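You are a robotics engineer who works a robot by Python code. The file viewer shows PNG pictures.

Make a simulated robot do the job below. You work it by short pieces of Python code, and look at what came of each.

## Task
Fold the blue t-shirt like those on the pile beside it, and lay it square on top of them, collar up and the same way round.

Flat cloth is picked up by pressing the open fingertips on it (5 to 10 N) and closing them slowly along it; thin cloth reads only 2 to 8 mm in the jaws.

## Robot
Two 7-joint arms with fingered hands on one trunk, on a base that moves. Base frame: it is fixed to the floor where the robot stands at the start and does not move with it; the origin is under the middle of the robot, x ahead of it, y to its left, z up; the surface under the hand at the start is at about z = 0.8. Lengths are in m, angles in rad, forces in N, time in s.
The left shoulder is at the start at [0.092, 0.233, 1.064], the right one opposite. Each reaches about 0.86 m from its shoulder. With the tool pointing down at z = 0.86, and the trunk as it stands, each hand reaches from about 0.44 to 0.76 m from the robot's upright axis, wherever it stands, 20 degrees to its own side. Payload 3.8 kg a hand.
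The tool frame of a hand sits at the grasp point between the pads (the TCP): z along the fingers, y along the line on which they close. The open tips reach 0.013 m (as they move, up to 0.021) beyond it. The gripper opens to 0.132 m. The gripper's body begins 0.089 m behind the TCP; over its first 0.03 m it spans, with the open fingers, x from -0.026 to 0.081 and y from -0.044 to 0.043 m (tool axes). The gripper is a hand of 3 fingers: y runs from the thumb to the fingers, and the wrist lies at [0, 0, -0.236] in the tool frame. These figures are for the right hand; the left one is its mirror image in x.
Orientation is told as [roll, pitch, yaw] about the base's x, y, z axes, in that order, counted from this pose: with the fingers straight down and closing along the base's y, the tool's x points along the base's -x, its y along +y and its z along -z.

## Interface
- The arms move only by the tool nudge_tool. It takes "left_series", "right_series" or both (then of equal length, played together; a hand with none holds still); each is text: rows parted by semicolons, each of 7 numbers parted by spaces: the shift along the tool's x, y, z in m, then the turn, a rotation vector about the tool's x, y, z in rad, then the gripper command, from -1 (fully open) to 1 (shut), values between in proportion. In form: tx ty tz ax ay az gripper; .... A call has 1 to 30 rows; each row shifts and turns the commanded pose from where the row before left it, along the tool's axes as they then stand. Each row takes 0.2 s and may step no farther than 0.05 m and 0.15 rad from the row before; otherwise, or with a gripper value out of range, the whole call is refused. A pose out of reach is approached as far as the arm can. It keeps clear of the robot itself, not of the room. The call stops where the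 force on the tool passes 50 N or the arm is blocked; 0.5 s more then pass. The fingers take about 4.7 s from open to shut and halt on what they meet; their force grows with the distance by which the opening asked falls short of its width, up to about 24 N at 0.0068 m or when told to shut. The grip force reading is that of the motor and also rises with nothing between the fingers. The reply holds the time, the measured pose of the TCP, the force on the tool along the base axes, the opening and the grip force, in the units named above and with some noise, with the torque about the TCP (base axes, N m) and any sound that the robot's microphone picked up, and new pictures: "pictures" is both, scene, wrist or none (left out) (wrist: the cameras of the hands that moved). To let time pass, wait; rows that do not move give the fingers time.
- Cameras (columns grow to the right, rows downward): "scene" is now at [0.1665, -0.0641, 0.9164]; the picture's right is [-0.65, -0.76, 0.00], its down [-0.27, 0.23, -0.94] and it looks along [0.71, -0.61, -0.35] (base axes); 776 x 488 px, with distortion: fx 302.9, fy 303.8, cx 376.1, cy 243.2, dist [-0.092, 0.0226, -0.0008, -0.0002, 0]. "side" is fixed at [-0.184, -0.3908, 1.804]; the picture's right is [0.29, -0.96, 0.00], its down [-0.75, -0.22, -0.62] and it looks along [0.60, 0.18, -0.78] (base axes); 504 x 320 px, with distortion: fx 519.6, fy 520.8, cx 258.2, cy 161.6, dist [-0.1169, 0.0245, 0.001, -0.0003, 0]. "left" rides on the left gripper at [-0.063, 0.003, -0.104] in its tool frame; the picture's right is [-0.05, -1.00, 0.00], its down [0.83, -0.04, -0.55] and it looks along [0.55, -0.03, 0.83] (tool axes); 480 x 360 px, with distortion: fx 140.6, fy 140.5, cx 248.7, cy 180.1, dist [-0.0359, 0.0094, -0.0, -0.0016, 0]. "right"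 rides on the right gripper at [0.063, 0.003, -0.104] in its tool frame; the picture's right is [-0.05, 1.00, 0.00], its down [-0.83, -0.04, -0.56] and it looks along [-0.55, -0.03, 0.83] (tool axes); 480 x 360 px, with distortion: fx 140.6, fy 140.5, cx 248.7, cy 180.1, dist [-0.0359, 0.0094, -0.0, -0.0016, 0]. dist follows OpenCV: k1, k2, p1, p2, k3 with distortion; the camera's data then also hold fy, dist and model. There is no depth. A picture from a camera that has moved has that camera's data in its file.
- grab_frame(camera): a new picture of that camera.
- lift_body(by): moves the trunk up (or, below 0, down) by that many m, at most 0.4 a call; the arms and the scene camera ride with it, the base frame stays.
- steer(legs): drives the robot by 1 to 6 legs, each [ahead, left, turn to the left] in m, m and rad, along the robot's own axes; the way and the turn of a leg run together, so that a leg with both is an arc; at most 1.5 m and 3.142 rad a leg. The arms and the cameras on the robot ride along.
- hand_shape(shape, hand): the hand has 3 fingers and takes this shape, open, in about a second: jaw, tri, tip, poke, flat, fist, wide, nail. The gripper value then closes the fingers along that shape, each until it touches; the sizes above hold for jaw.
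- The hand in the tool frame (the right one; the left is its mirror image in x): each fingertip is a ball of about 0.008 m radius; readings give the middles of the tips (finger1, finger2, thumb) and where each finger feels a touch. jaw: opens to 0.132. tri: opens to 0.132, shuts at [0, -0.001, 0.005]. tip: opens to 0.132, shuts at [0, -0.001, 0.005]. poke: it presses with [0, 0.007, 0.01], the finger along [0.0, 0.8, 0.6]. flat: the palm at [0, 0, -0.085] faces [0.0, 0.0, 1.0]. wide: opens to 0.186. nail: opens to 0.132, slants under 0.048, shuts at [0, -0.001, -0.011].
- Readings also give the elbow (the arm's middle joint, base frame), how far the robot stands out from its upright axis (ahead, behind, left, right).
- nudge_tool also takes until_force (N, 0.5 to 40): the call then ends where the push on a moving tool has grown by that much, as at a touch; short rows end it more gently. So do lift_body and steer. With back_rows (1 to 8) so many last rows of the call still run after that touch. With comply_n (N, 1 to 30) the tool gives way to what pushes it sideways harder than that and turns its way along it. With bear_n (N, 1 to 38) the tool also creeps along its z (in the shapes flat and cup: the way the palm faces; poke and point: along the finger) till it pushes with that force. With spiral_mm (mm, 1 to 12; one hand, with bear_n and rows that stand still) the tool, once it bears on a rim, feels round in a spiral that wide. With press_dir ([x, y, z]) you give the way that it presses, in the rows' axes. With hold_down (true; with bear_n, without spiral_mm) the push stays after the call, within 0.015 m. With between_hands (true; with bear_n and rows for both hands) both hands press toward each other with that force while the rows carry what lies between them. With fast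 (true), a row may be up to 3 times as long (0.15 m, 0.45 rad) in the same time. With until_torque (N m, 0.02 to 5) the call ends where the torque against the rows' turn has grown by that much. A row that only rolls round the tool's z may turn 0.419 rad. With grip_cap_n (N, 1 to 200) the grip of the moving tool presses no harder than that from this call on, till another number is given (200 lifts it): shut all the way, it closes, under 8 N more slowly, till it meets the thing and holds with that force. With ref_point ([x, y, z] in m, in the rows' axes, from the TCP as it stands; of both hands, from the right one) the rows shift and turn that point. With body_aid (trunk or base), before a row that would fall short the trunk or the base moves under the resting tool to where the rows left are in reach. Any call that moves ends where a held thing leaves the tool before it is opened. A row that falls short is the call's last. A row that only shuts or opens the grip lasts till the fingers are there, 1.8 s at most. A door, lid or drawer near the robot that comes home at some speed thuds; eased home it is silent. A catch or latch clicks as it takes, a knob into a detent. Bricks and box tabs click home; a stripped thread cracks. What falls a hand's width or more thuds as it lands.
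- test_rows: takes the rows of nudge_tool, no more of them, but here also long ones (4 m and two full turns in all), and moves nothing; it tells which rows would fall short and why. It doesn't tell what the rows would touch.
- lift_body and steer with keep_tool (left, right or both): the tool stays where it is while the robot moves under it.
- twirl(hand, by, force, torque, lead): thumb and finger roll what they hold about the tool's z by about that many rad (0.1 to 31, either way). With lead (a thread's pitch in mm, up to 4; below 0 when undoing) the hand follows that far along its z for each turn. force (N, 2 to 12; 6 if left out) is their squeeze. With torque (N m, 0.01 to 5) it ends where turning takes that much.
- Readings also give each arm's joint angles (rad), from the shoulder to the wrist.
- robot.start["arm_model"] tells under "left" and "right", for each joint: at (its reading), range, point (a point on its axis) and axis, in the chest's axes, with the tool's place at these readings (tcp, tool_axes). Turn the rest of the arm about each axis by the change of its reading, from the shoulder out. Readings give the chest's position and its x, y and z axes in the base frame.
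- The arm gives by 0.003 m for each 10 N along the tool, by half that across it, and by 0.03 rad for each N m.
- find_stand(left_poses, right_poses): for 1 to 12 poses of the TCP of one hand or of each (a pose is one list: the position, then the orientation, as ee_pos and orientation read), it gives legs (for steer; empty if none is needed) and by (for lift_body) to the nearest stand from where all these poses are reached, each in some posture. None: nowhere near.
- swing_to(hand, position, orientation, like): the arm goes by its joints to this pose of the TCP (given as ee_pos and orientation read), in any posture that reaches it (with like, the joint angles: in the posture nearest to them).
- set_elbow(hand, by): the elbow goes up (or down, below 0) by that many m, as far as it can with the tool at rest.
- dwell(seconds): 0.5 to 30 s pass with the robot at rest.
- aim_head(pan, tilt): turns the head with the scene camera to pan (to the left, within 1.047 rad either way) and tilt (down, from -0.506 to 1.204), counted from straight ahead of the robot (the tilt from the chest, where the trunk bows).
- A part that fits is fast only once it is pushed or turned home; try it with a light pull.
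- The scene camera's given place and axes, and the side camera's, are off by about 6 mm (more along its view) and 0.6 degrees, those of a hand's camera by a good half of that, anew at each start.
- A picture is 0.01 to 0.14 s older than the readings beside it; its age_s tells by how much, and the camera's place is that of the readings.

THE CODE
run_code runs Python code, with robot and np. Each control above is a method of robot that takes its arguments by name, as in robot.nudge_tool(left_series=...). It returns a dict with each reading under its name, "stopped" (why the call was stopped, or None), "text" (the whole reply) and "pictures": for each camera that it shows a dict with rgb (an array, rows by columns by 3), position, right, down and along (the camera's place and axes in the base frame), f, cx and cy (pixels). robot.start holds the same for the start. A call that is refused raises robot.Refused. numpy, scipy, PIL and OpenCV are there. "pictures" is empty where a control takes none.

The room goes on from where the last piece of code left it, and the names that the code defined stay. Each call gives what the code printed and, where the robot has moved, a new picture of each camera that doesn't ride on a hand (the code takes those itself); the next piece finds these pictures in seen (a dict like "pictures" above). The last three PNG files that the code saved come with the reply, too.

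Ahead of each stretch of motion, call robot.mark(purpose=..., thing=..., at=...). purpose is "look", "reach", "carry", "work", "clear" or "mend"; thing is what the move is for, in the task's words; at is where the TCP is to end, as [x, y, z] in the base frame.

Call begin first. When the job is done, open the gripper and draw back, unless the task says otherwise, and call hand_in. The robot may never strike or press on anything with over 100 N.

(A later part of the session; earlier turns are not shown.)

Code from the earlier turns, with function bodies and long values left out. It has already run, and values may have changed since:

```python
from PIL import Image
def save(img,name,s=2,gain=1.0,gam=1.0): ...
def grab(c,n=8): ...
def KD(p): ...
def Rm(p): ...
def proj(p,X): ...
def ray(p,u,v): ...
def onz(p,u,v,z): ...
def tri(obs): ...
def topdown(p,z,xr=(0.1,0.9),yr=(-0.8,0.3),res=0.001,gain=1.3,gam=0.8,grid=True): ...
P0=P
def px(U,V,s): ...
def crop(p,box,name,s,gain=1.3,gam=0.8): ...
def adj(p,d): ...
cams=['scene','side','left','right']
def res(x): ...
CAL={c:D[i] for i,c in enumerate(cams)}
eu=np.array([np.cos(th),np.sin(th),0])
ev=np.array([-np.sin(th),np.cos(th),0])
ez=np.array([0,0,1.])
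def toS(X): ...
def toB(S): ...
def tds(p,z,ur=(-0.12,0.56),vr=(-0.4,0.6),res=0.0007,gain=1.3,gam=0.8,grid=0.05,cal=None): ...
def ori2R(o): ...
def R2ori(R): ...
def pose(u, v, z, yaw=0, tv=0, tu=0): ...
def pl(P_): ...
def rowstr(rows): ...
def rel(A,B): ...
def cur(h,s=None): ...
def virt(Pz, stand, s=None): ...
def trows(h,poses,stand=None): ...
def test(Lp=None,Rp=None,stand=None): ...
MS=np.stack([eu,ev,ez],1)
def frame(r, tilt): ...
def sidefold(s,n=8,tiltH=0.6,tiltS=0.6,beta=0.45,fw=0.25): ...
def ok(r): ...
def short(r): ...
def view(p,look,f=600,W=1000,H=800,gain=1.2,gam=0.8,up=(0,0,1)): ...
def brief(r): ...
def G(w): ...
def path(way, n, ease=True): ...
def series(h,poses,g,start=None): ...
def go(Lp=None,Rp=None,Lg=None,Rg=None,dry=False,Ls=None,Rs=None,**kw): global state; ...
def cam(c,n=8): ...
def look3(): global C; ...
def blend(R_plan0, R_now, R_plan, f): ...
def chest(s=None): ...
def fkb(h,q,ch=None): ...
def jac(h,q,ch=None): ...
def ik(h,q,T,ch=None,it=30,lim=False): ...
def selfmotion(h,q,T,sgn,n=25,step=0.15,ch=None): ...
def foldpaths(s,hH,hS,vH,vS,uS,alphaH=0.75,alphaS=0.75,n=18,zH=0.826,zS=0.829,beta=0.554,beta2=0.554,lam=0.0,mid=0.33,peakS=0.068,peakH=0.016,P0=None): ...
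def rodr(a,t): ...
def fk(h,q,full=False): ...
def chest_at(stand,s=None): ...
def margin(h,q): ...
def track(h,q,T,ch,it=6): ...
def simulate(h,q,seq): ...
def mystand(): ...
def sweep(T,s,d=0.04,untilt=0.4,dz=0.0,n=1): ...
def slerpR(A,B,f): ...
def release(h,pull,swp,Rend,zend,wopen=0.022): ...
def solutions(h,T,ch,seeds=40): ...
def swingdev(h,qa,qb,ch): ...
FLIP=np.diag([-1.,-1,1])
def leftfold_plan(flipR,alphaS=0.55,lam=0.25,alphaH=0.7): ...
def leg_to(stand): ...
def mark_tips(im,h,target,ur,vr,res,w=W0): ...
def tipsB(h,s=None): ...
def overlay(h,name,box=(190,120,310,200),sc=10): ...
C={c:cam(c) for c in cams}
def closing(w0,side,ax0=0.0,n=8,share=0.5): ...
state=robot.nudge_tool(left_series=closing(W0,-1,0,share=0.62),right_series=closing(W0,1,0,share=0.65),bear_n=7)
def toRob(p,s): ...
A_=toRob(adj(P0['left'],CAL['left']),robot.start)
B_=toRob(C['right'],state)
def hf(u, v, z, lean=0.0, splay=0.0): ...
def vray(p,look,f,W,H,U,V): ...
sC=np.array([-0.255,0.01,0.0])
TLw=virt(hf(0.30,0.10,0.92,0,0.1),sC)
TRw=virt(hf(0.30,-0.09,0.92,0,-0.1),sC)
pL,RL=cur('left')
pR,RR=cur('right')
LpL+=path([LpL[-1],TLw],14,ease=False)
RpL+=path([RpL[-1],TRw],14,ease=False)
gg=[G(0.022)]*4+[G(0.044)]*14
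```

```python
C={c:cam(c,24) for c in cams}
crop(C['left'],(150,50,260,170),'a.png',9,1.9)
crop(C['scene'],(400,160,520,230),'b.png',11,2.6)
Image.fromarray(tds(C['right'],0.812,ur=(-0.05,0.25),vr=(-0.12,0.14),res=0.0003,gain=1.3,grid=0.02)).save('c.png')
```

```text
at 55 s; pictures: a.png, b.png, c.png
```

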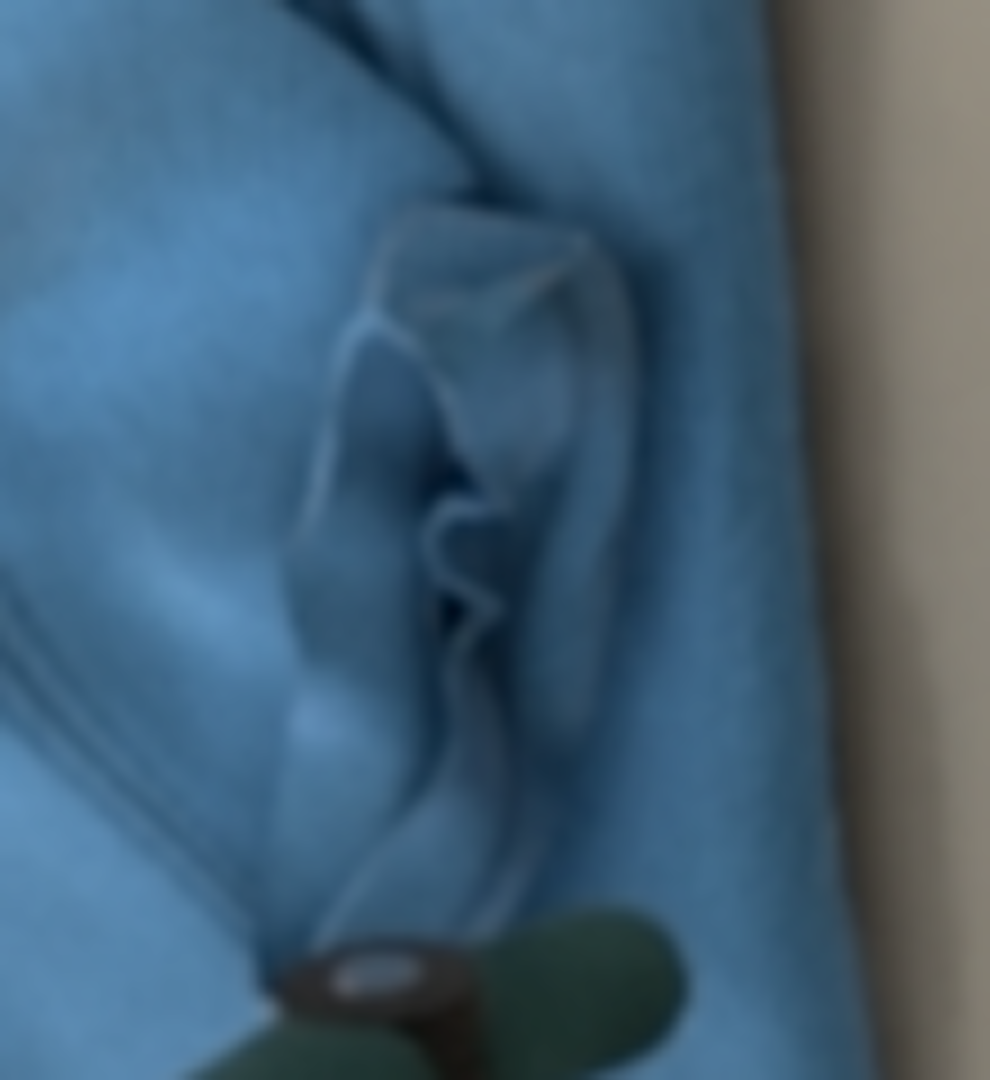

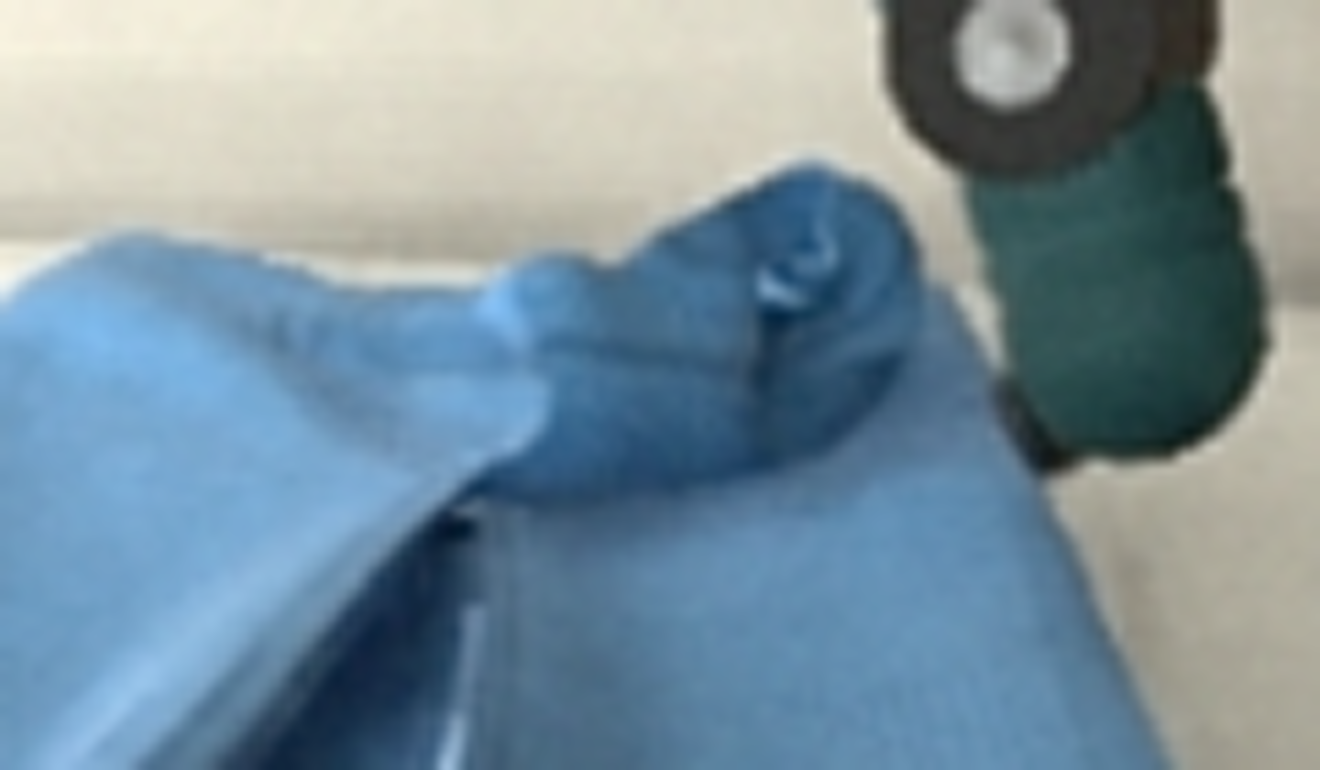

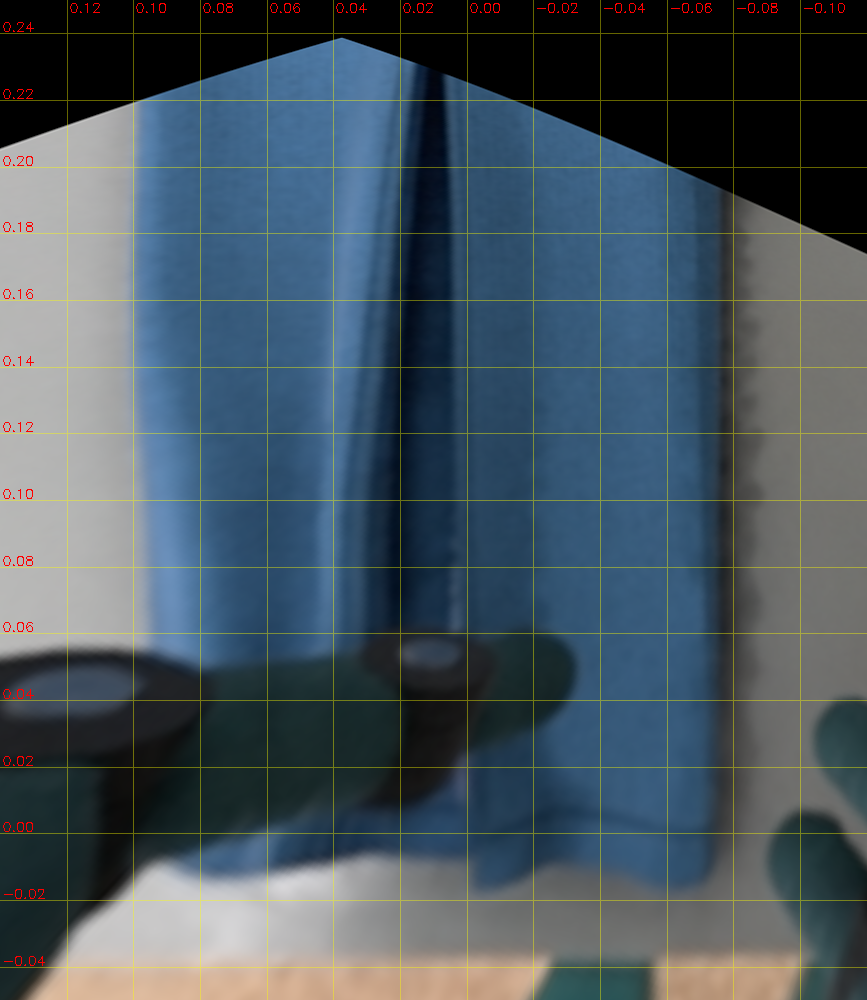

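```python
RLs=frame([0.94,-0.35,0],0)@rodr(np.array([1.,0,0]),-0.03); RRs=frame([1,0,0],0)@FLIP@rodr(np.array([1.,0,0]),-0.03)
aL=np.array([0.349,0.014,0]); aR=np.array([0.018,0.060,0])
Lp=path([cur('left'),(toB(aL+[-0.02,-0.02,0.878]),slerpR(cur('left')[1],RLs,0.8)),(toB(aL+[0,0,0.855]),RLs),(toB(aL+[0,0,0.828]),RLs)],10)
Rp=path([cur('right'),(toB(aR+[0.008,-0.035,0.872]),slerpR(cur('right')[1],RRs,0.8)),(toB(aR+[0,0,0.85]),RRs),(toB(aR+[0,0,0.828]),RRs)],10)
robot.mark(purpose='work',thing='blue t-shirt: smooth the left cuff and hem corner',at=[float(x) for x in Lp[-1][0]])
r=go(Lp,Rp,G(0.008),G(0.008))
if r:
    st8=rowstr([[0,0,0,0,0,0,G(0.008)]]*4)
    state=robot.nudge_tool(left_series=st8,right_series=st8,bear_n=3); brief(state)
look3()
```

```text
left S [0.3487 0.0142 0.8277] z-axis [ 0.01  0.03 -1.  ] y-axis [0.35 0.94 0.03] F [-0.   0.1  0. ] w 0.008 gf 0.0
right S [0.0169 0.0599 0.8272] z-axis [ 0.   -0.03 -1.  ] y-axis [ 0.   -1.    0.03] F [0.  0.7 0.2] w 0.0076 gf 0.2
t 57.7 stopped None stand [-0.35  -0.017] -0.208 chest [-0.0345, -0.2364, 1.0492]
left S [0.3487 0.0141 0.8226] z-axis [ 0.01  0.03 -1.  ] y-axis [0.35 0.94 0.03] F [0.1 0.  0.4] w 0.008 gf 0.2
right S [0.0172 0.0598 0.8239] z-axis [ 0.   -0.03 -1.  ] y-axis [ 0.   -1.    0.03] F [-0.5  0.5  1.2] w 0.0076 gf 0.1
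t 59.0 stopped None stand [-0.35  -0.017] -0.208 chest [-0.0346, -0.2364, 1.0492]
at 60 s; pictures: scene, side, a.png, b.png, c.png
```

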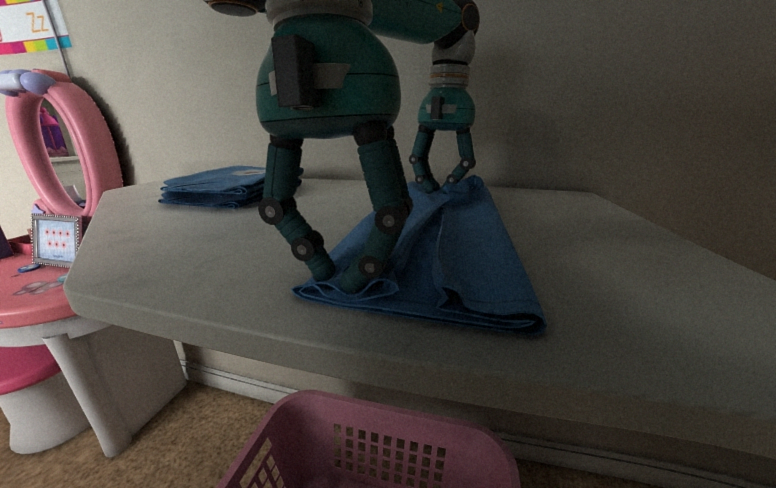

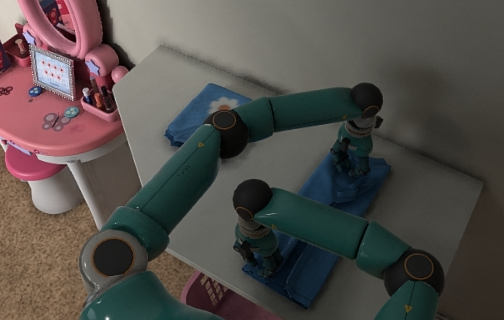

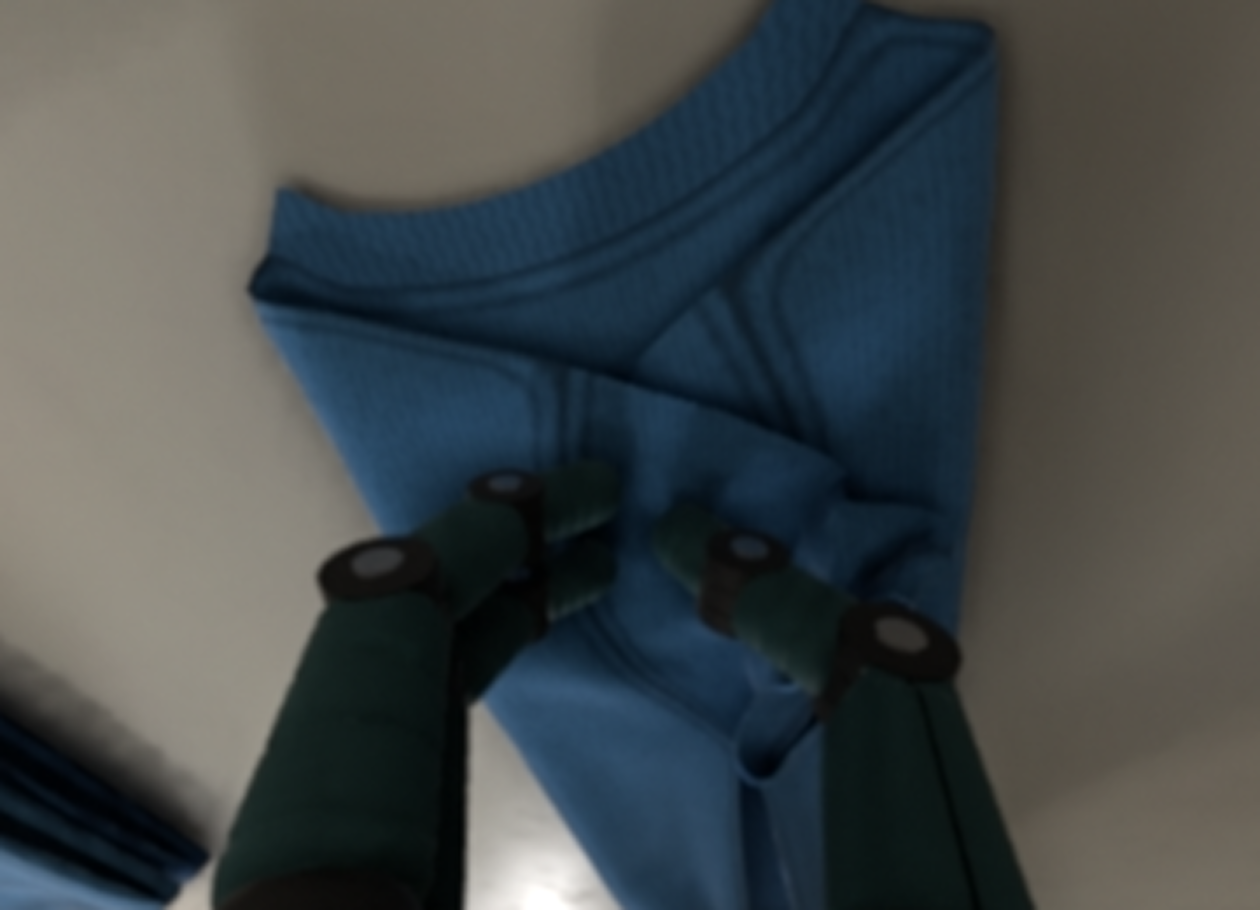

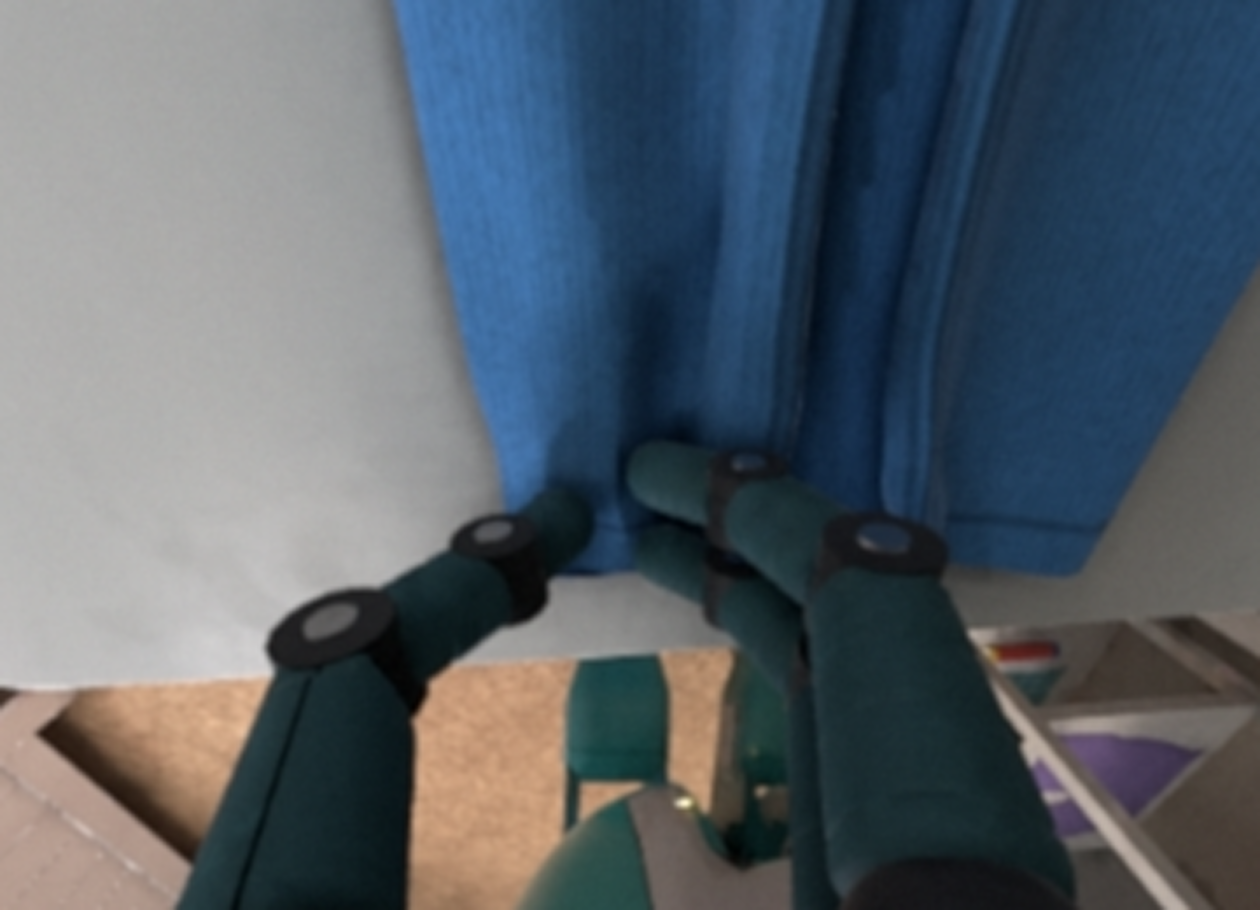

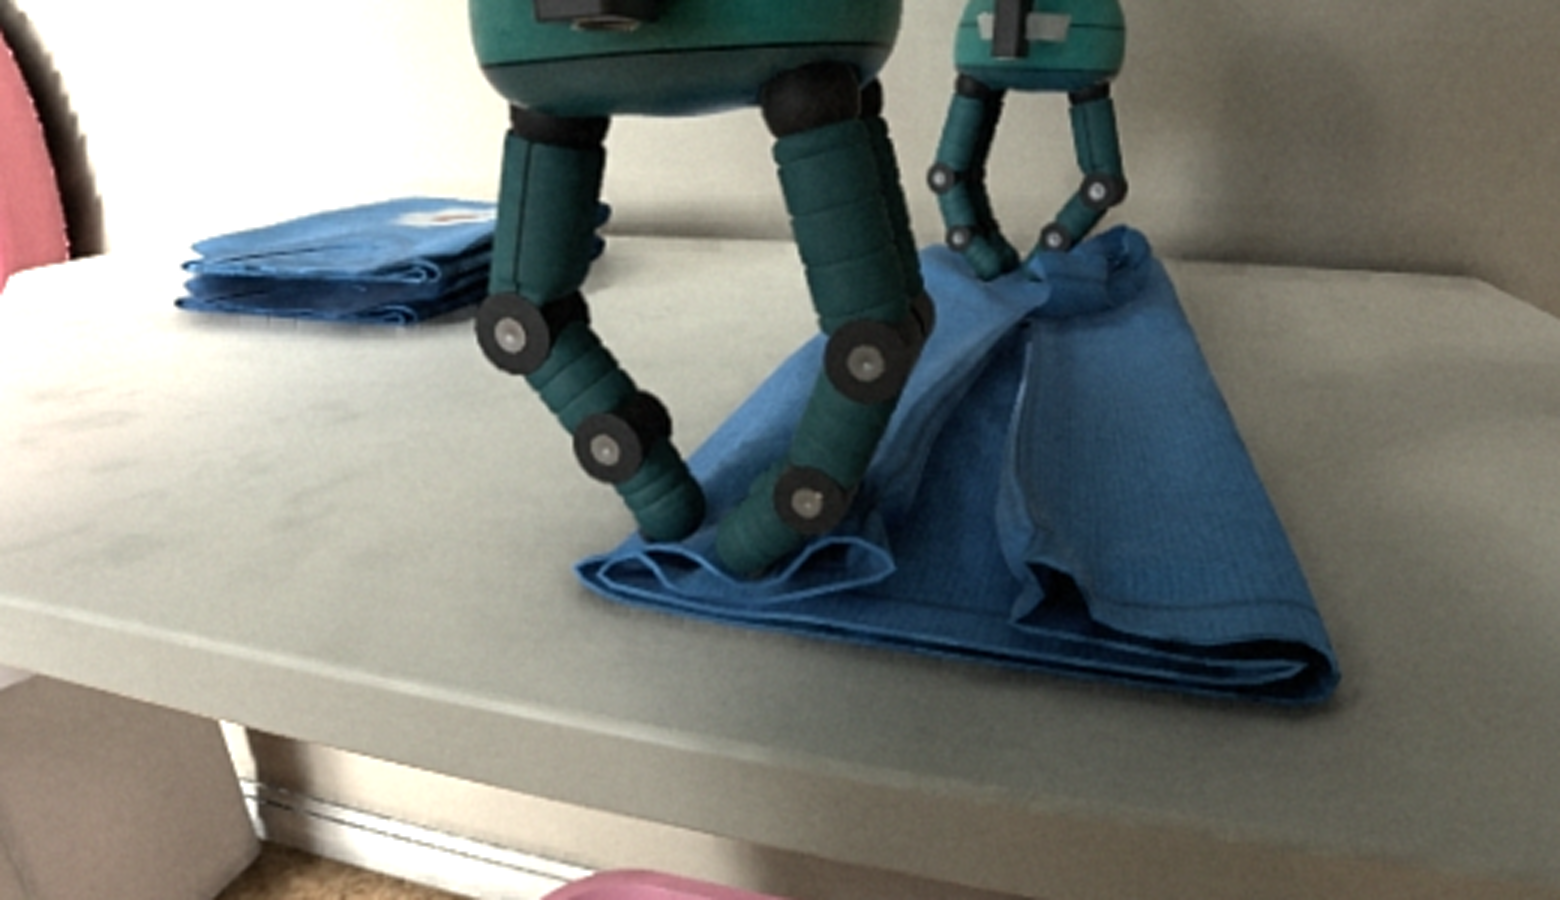

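```python
def spreading(w0,w1,side,n,pre=2):
    rows=[[0,0,0,0,0,0,G(w0)] for i in range(pre)]
    ws=np.linspace(w0,w1,n+1)[1:]; d=side*0.5*(w1-w0)/n
    rows[-1][1]=d
    for i,w in enumerate(ws): rows.append([0,d if i<n-1 else 0,0,0,0,0,G(w)])
    return rows
a=spreading(0.008,0.078,-1,13); b=spreading(0.008,0.040,1,8); b+=[[0,0,0,0,0,0,G(0.04)]]*(len(a)-len(b))
robot.mark(purpose='work',thing='blue t-shirt: smooth the left cuff and hem corner',at=[float(x) for x in toB([0.337,-0.019,0.82])])
state=robot.nudge_tool(left_series=rowstr(a),right_series=rowstr(b),bear_n=3); brief(state)
look3()
```

```text
left S [ 0.3366 -0.0187  0.8217] z-axis [ 0.01  0.03 -1.  ] y-axis [0.35 0.94 0.03] F [0.1 0.  0.2] w 0.0788 gf 0.0
right S [0.017  0.0438 0.8211] z-axis [ 0.   -0.03 -1.  ] y-axis [ 0.   -1.    0.03] F [-0.6  0.7  4.5] w 0.0204 gf 0.8
t 64.4 stopped None stand [-0.35  -0.017] -0.208 chest [-0.0347, -0.2364, 1.0492]
at 64 s; pictures: scene, side, a.png, b.png, c.png
```

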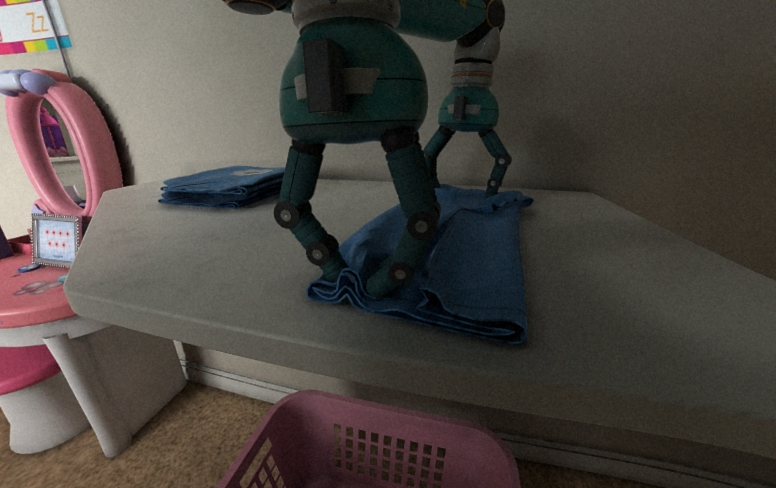

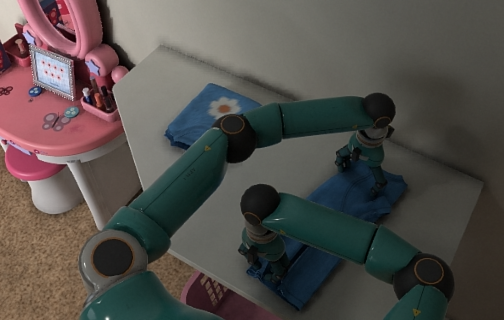

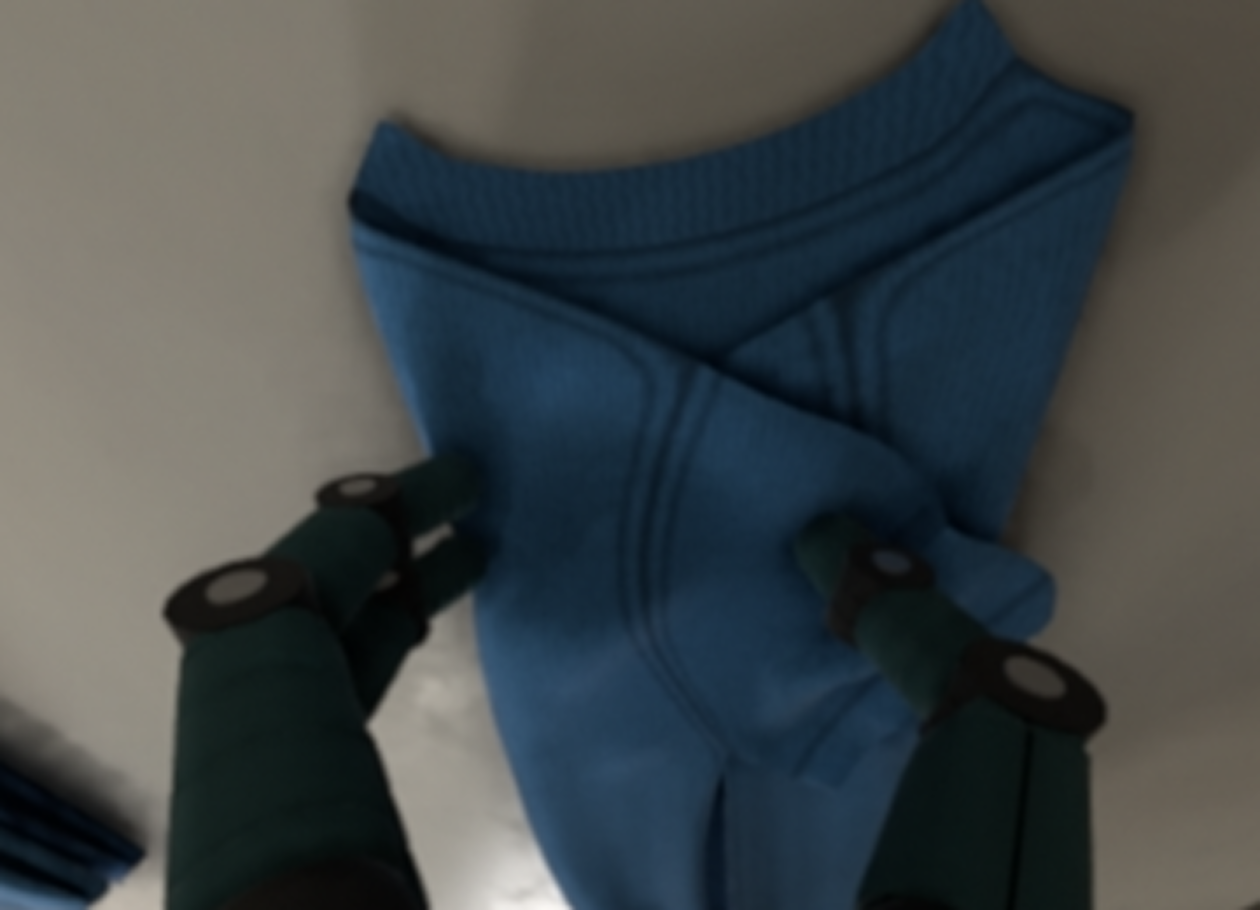

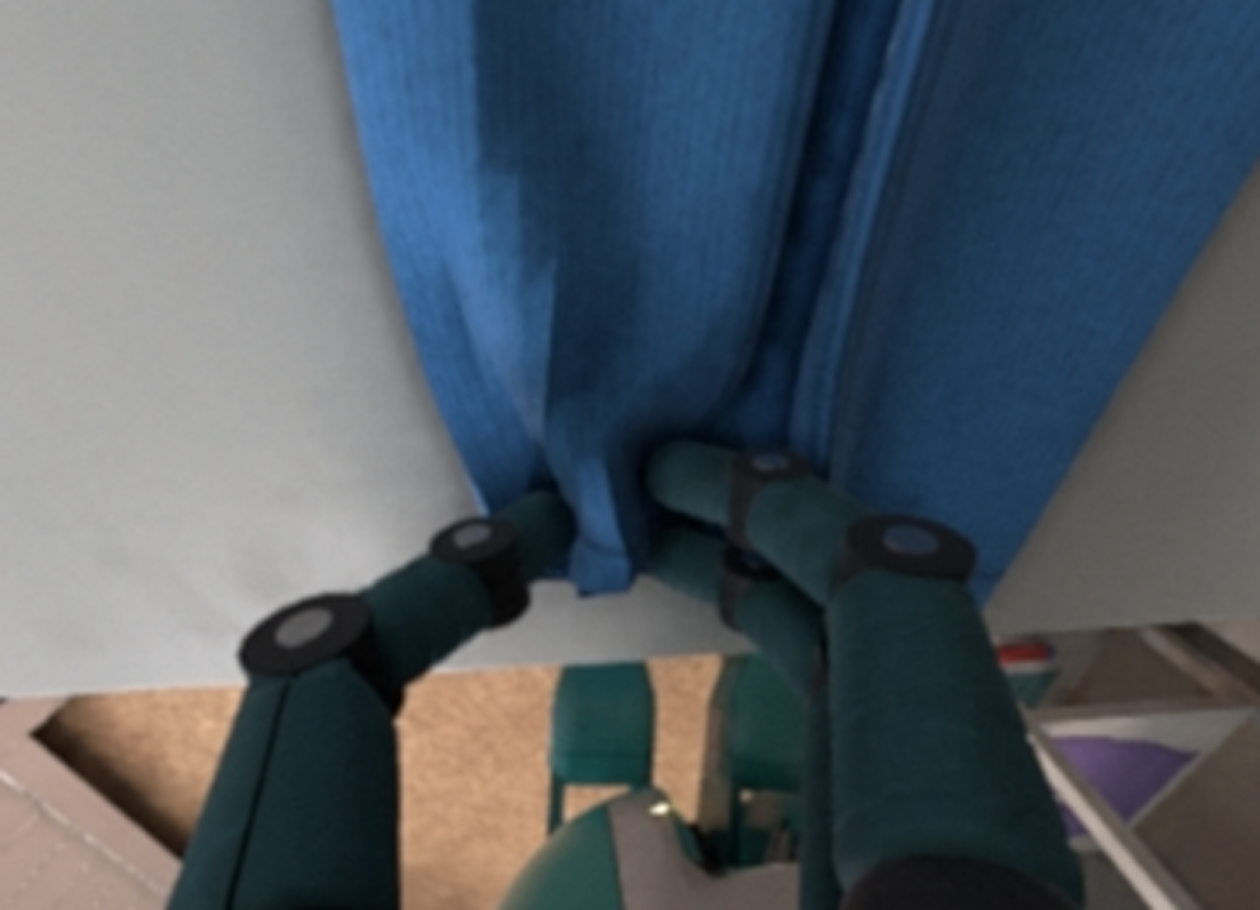

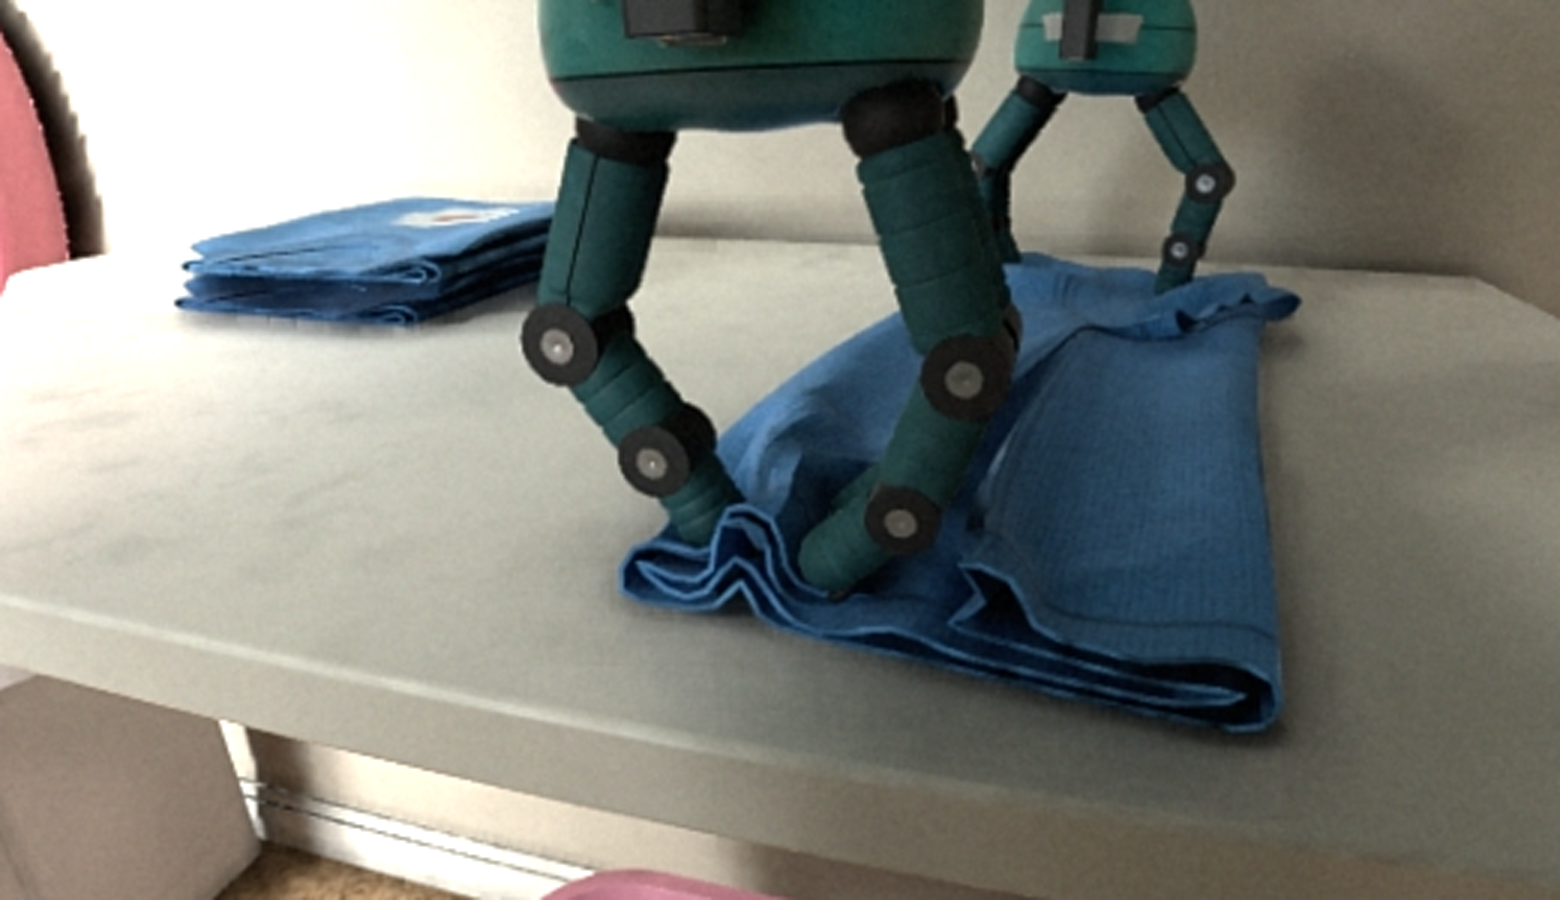

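```python
print(state['text'])
Image.fromarray(tds(C['side'],0.81,ur=(-0.06,0.52),vr=(-0.25,0.35),res=0.0006,gain=1.6)).save('a.png')
Image.fromarray(tds(C['left'],0.812,ur=(0.1,0.5),vr=(-0.2,0.2),res=0.0005,gain=1.5,grid=0.02)).save('b.png')
Image.fromarray(tds(C['scene'],0.81,ur=(-0.06,0.52),vr=(-0.25,0.35),res=0.0006,gain=2)).save('c.png')
```

```text
clock: 64.4
left_ee_pos: [0.5881, -0.3885, 0.8217]
left_orientation: [0.032, 0.004, -0.611]
left_wrist_force: [0.1, 0.0, 0.2]
left_moment: [-0.01, 0.03, 0.0]
left_width: 0.0788
left_grasp_force: 0.0
left_shape: jaw
left_fingertips: [[-0.0113, 0.0458, 0.005], [0.0124, 0.0472, 0.0051], [0.0003, -0.0498, 0.0024]]
left_joint angles: [2.026, 0.695, -1.37, 0.878, -1.527, 1.559, -1.093]
left_elbow: [0.4209, -0.1451, 1.0639]
right_ee_pos: [0.2951, -0.2464, 0.8211]
right_orientation: [0.03, 0.003, 2.885]
right_wrist_force: [-0.4, 0.8, 4.5]
right_moment: [-0.12, -0.09, 0.01]
right_width: 0.0204
right_grasp_force: 0.8
right_shape: jaw
right_fingertips: [[0.0124, 0.0178, 0.005], [-0.0119, 0.0157, 0.0045], [-0.0002, -0.0168, 0.0037]]
right_joint angles: [2.145, 0.283, -1.347, 1.7, -1.536, 1.557, 0.099]
right_elbow: [0.221, -0.5291, 1.0688]
left joints allow a turn about the tool's z of: [1.92, -4.014]
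right joints allow a turn about the tool's z of: [2.967, -2.967]
trunk travel left (down, up): [-0.351, 0.131]
robot x, y, heading: [-0.0753, -0.2119, -0.466]
stands out: [0.76, 0.28, 0.35, 0.31]
chest position: [-0.0347, -0.2364, 1.0492]
chest axes: [[0.782, -0.3908, -0.4856], [0.4471, 0.8945, 0.0001], [0.4343, -0.2171, 0.8742]]
head pan, tilt: [0.45, 0.358]
at 64 s; pictures: a.png, b.png, c.png
```

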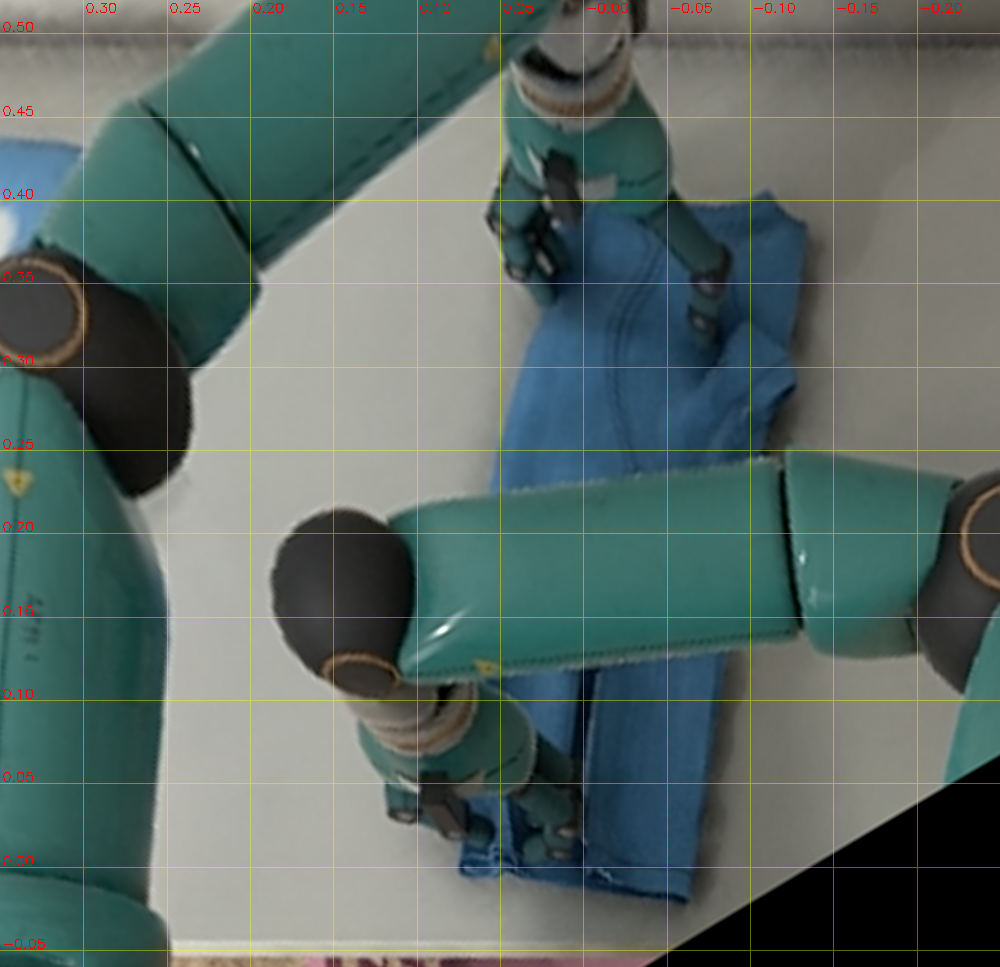

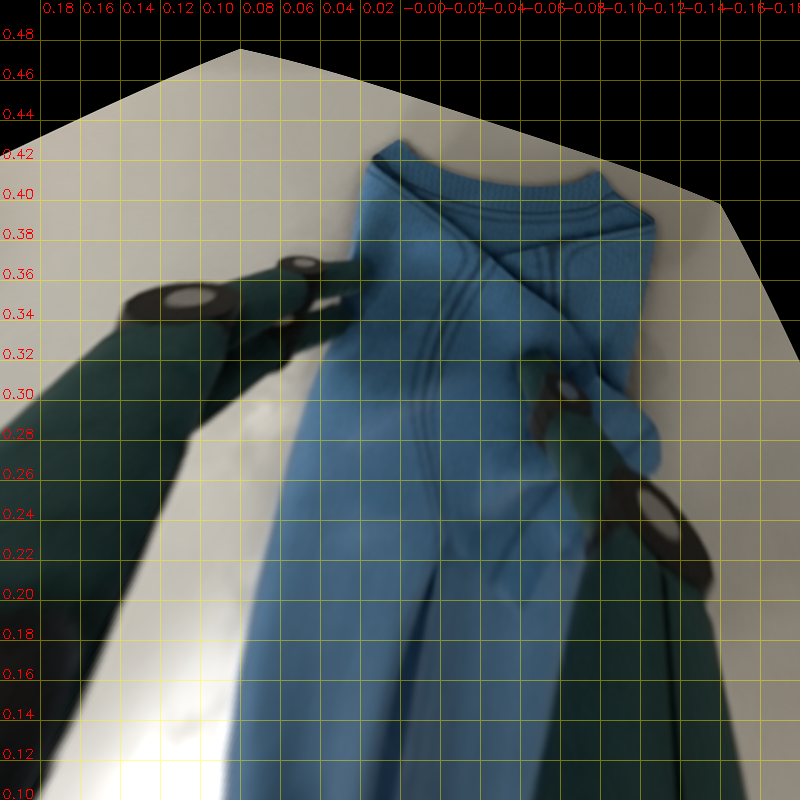

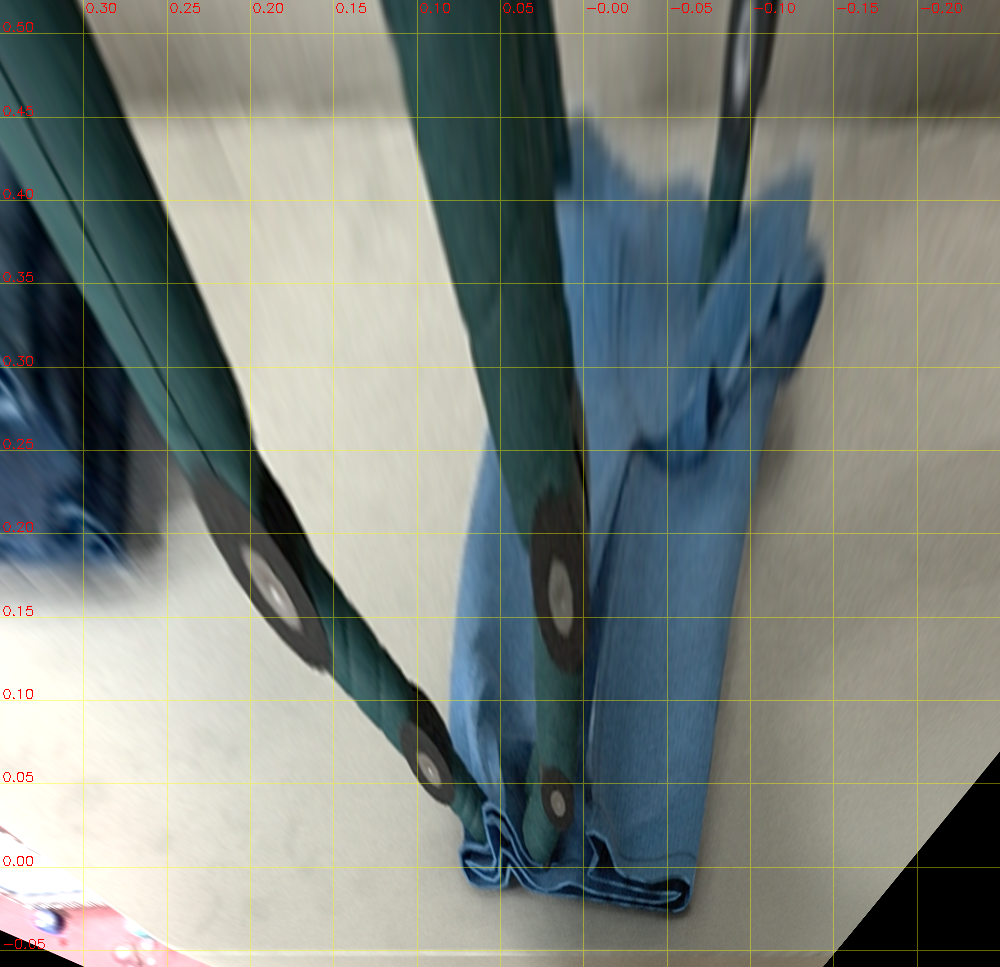

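```python
def hf2(u,v,z,yaw=0.0,lean=0.0,splay=0.0):
    p_,R_=hf(u,v,z,lean,splay); return p_,rodr(ez,yaw)@R_
sC=np.array([-0.255,0.045,-0.17])
TLw=virt(hf2(0.32,0.06,0.91,-0.17,0,0.1),sC); TRw=virt(hf2(0.29,-0.14,0.91,-0.17,0,-0.1),sC)
pL,RL=cur('left'); pR,RR=cur('right')
LpL=[(pL+np.array([0,0,d]),RL) for d in (0.006,0.02,0.036)]
RpL=[(pR+np.array([0,0,d]),RR) for d in (0.006,0.02,0.036)]
LpL+=path([LpL[-1],(toB([0.29,0.0,0.895]),slerpR(RL,TLw[1],0.45)),TLw],14,ease=False); RpL+=path([RpL[-1],(toB([0.07,-0.07,0.895]),slerpR(RR,TRw[1],0.45)),TRw],14,ease=False)
print(toS(TLw[0]),toS(TRw[0]),max(np.linalg.norm(rel(a,b)[3:]) for a,b in zip(LpL[:-1],LpL[1:])),max(np.linalg.norm(rel(a,b)[3:]) for a,b in zip(RpL[:-1],RpL[1:])))
robot.mark(purpose='mend',thing='blue t-shirt: left flap drawn too far over',at=[float(x) for x in toB([0.33,-0.02,0.823])])
r=go(LpL,RpL,[G(0.078)]*3+[G(0.04)]*14,[G(0.028)]*3+[G(0.04)]*14)
if r:
    state=robot.steer(legs=[leg_to(sC)]); brief(state); print(state['left_joint angles'],state['right_joint angles'])
    C={c:cam(c) for c in cams}
    save(C['scene']['rgb'][100:480,150:776],'c.png',2.4,2.0)
    Image.fromarray(tds(C['left'],0.812,ur=(-0.05,0.5),vr=(-0.2,0.2),res=0.0005,gain=1.3,grid=0.02)).save('a.png')
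    Image.fromarray(tds(C['right'],0.812,ur=(-0.05,0.5),vr=(-0.2,0.2),res=0.0005,gain=1.3,grid=0.02)).save('b.png')
```

```text
[ 0.2252274  -0.02409563  0.91      ] [ 0.18773554 -0.22282751  0.91      ] 0.12431616802293081 0.13499423559431256
left S [ 0.2253 -0.0236  0.9097] z-axis [-0.02 -0.1  -0.99] y-axis [-0.98  0.21 -0.  ] F [ 0.2  0.1 -0.1] w 0.039 gf 0.1
right S [ 0.1885 -0.2231  0.9081] z-axis [ 0.02  0.1  -1.  ] y-axis [-0.98  0.21  0.  ] F [-0.5  0.7 -0.1] w 0.0398 gf 0.1
t 68.3 stopped None stand [-0.35  -0.017] -0.208 chest [-0.0346, -0.2363, 1.0496]
left S [0.3067 0.0509 0.909 ] z-axis [-0.02 -0.1  -0.99] y-axis [-0.98  0.18  0.  ] F [ 0.1 -0.3 -0.1] w 0.039 gf 0.0
right S [ 0.276  -0.1506  0.9079] z-axis [ 0.01  0.09 -1.  ] y-axis [-0.98  0.17  0.  ] F [-0.6  0.2 -0.3] w 0.0398 gf 0.0
t 71.7 stopped stopped in leg 1: the robot was blocked (base on something outside, ahead, 0.09 m up); the commanded pose is now the measured one stand [-0.271  0.032] -0.171 chest [0.0589, -0.2028, 1.0496]
[2.114, 1.018, -1.316, 1.536, -1.333, 1.555, 0.997] [2.094, 0.929, -1.262, 1.482, -1.377, 1.593, 1.038]
at 72 s; pictures: scene, side, c.png, a.png, b.png
```

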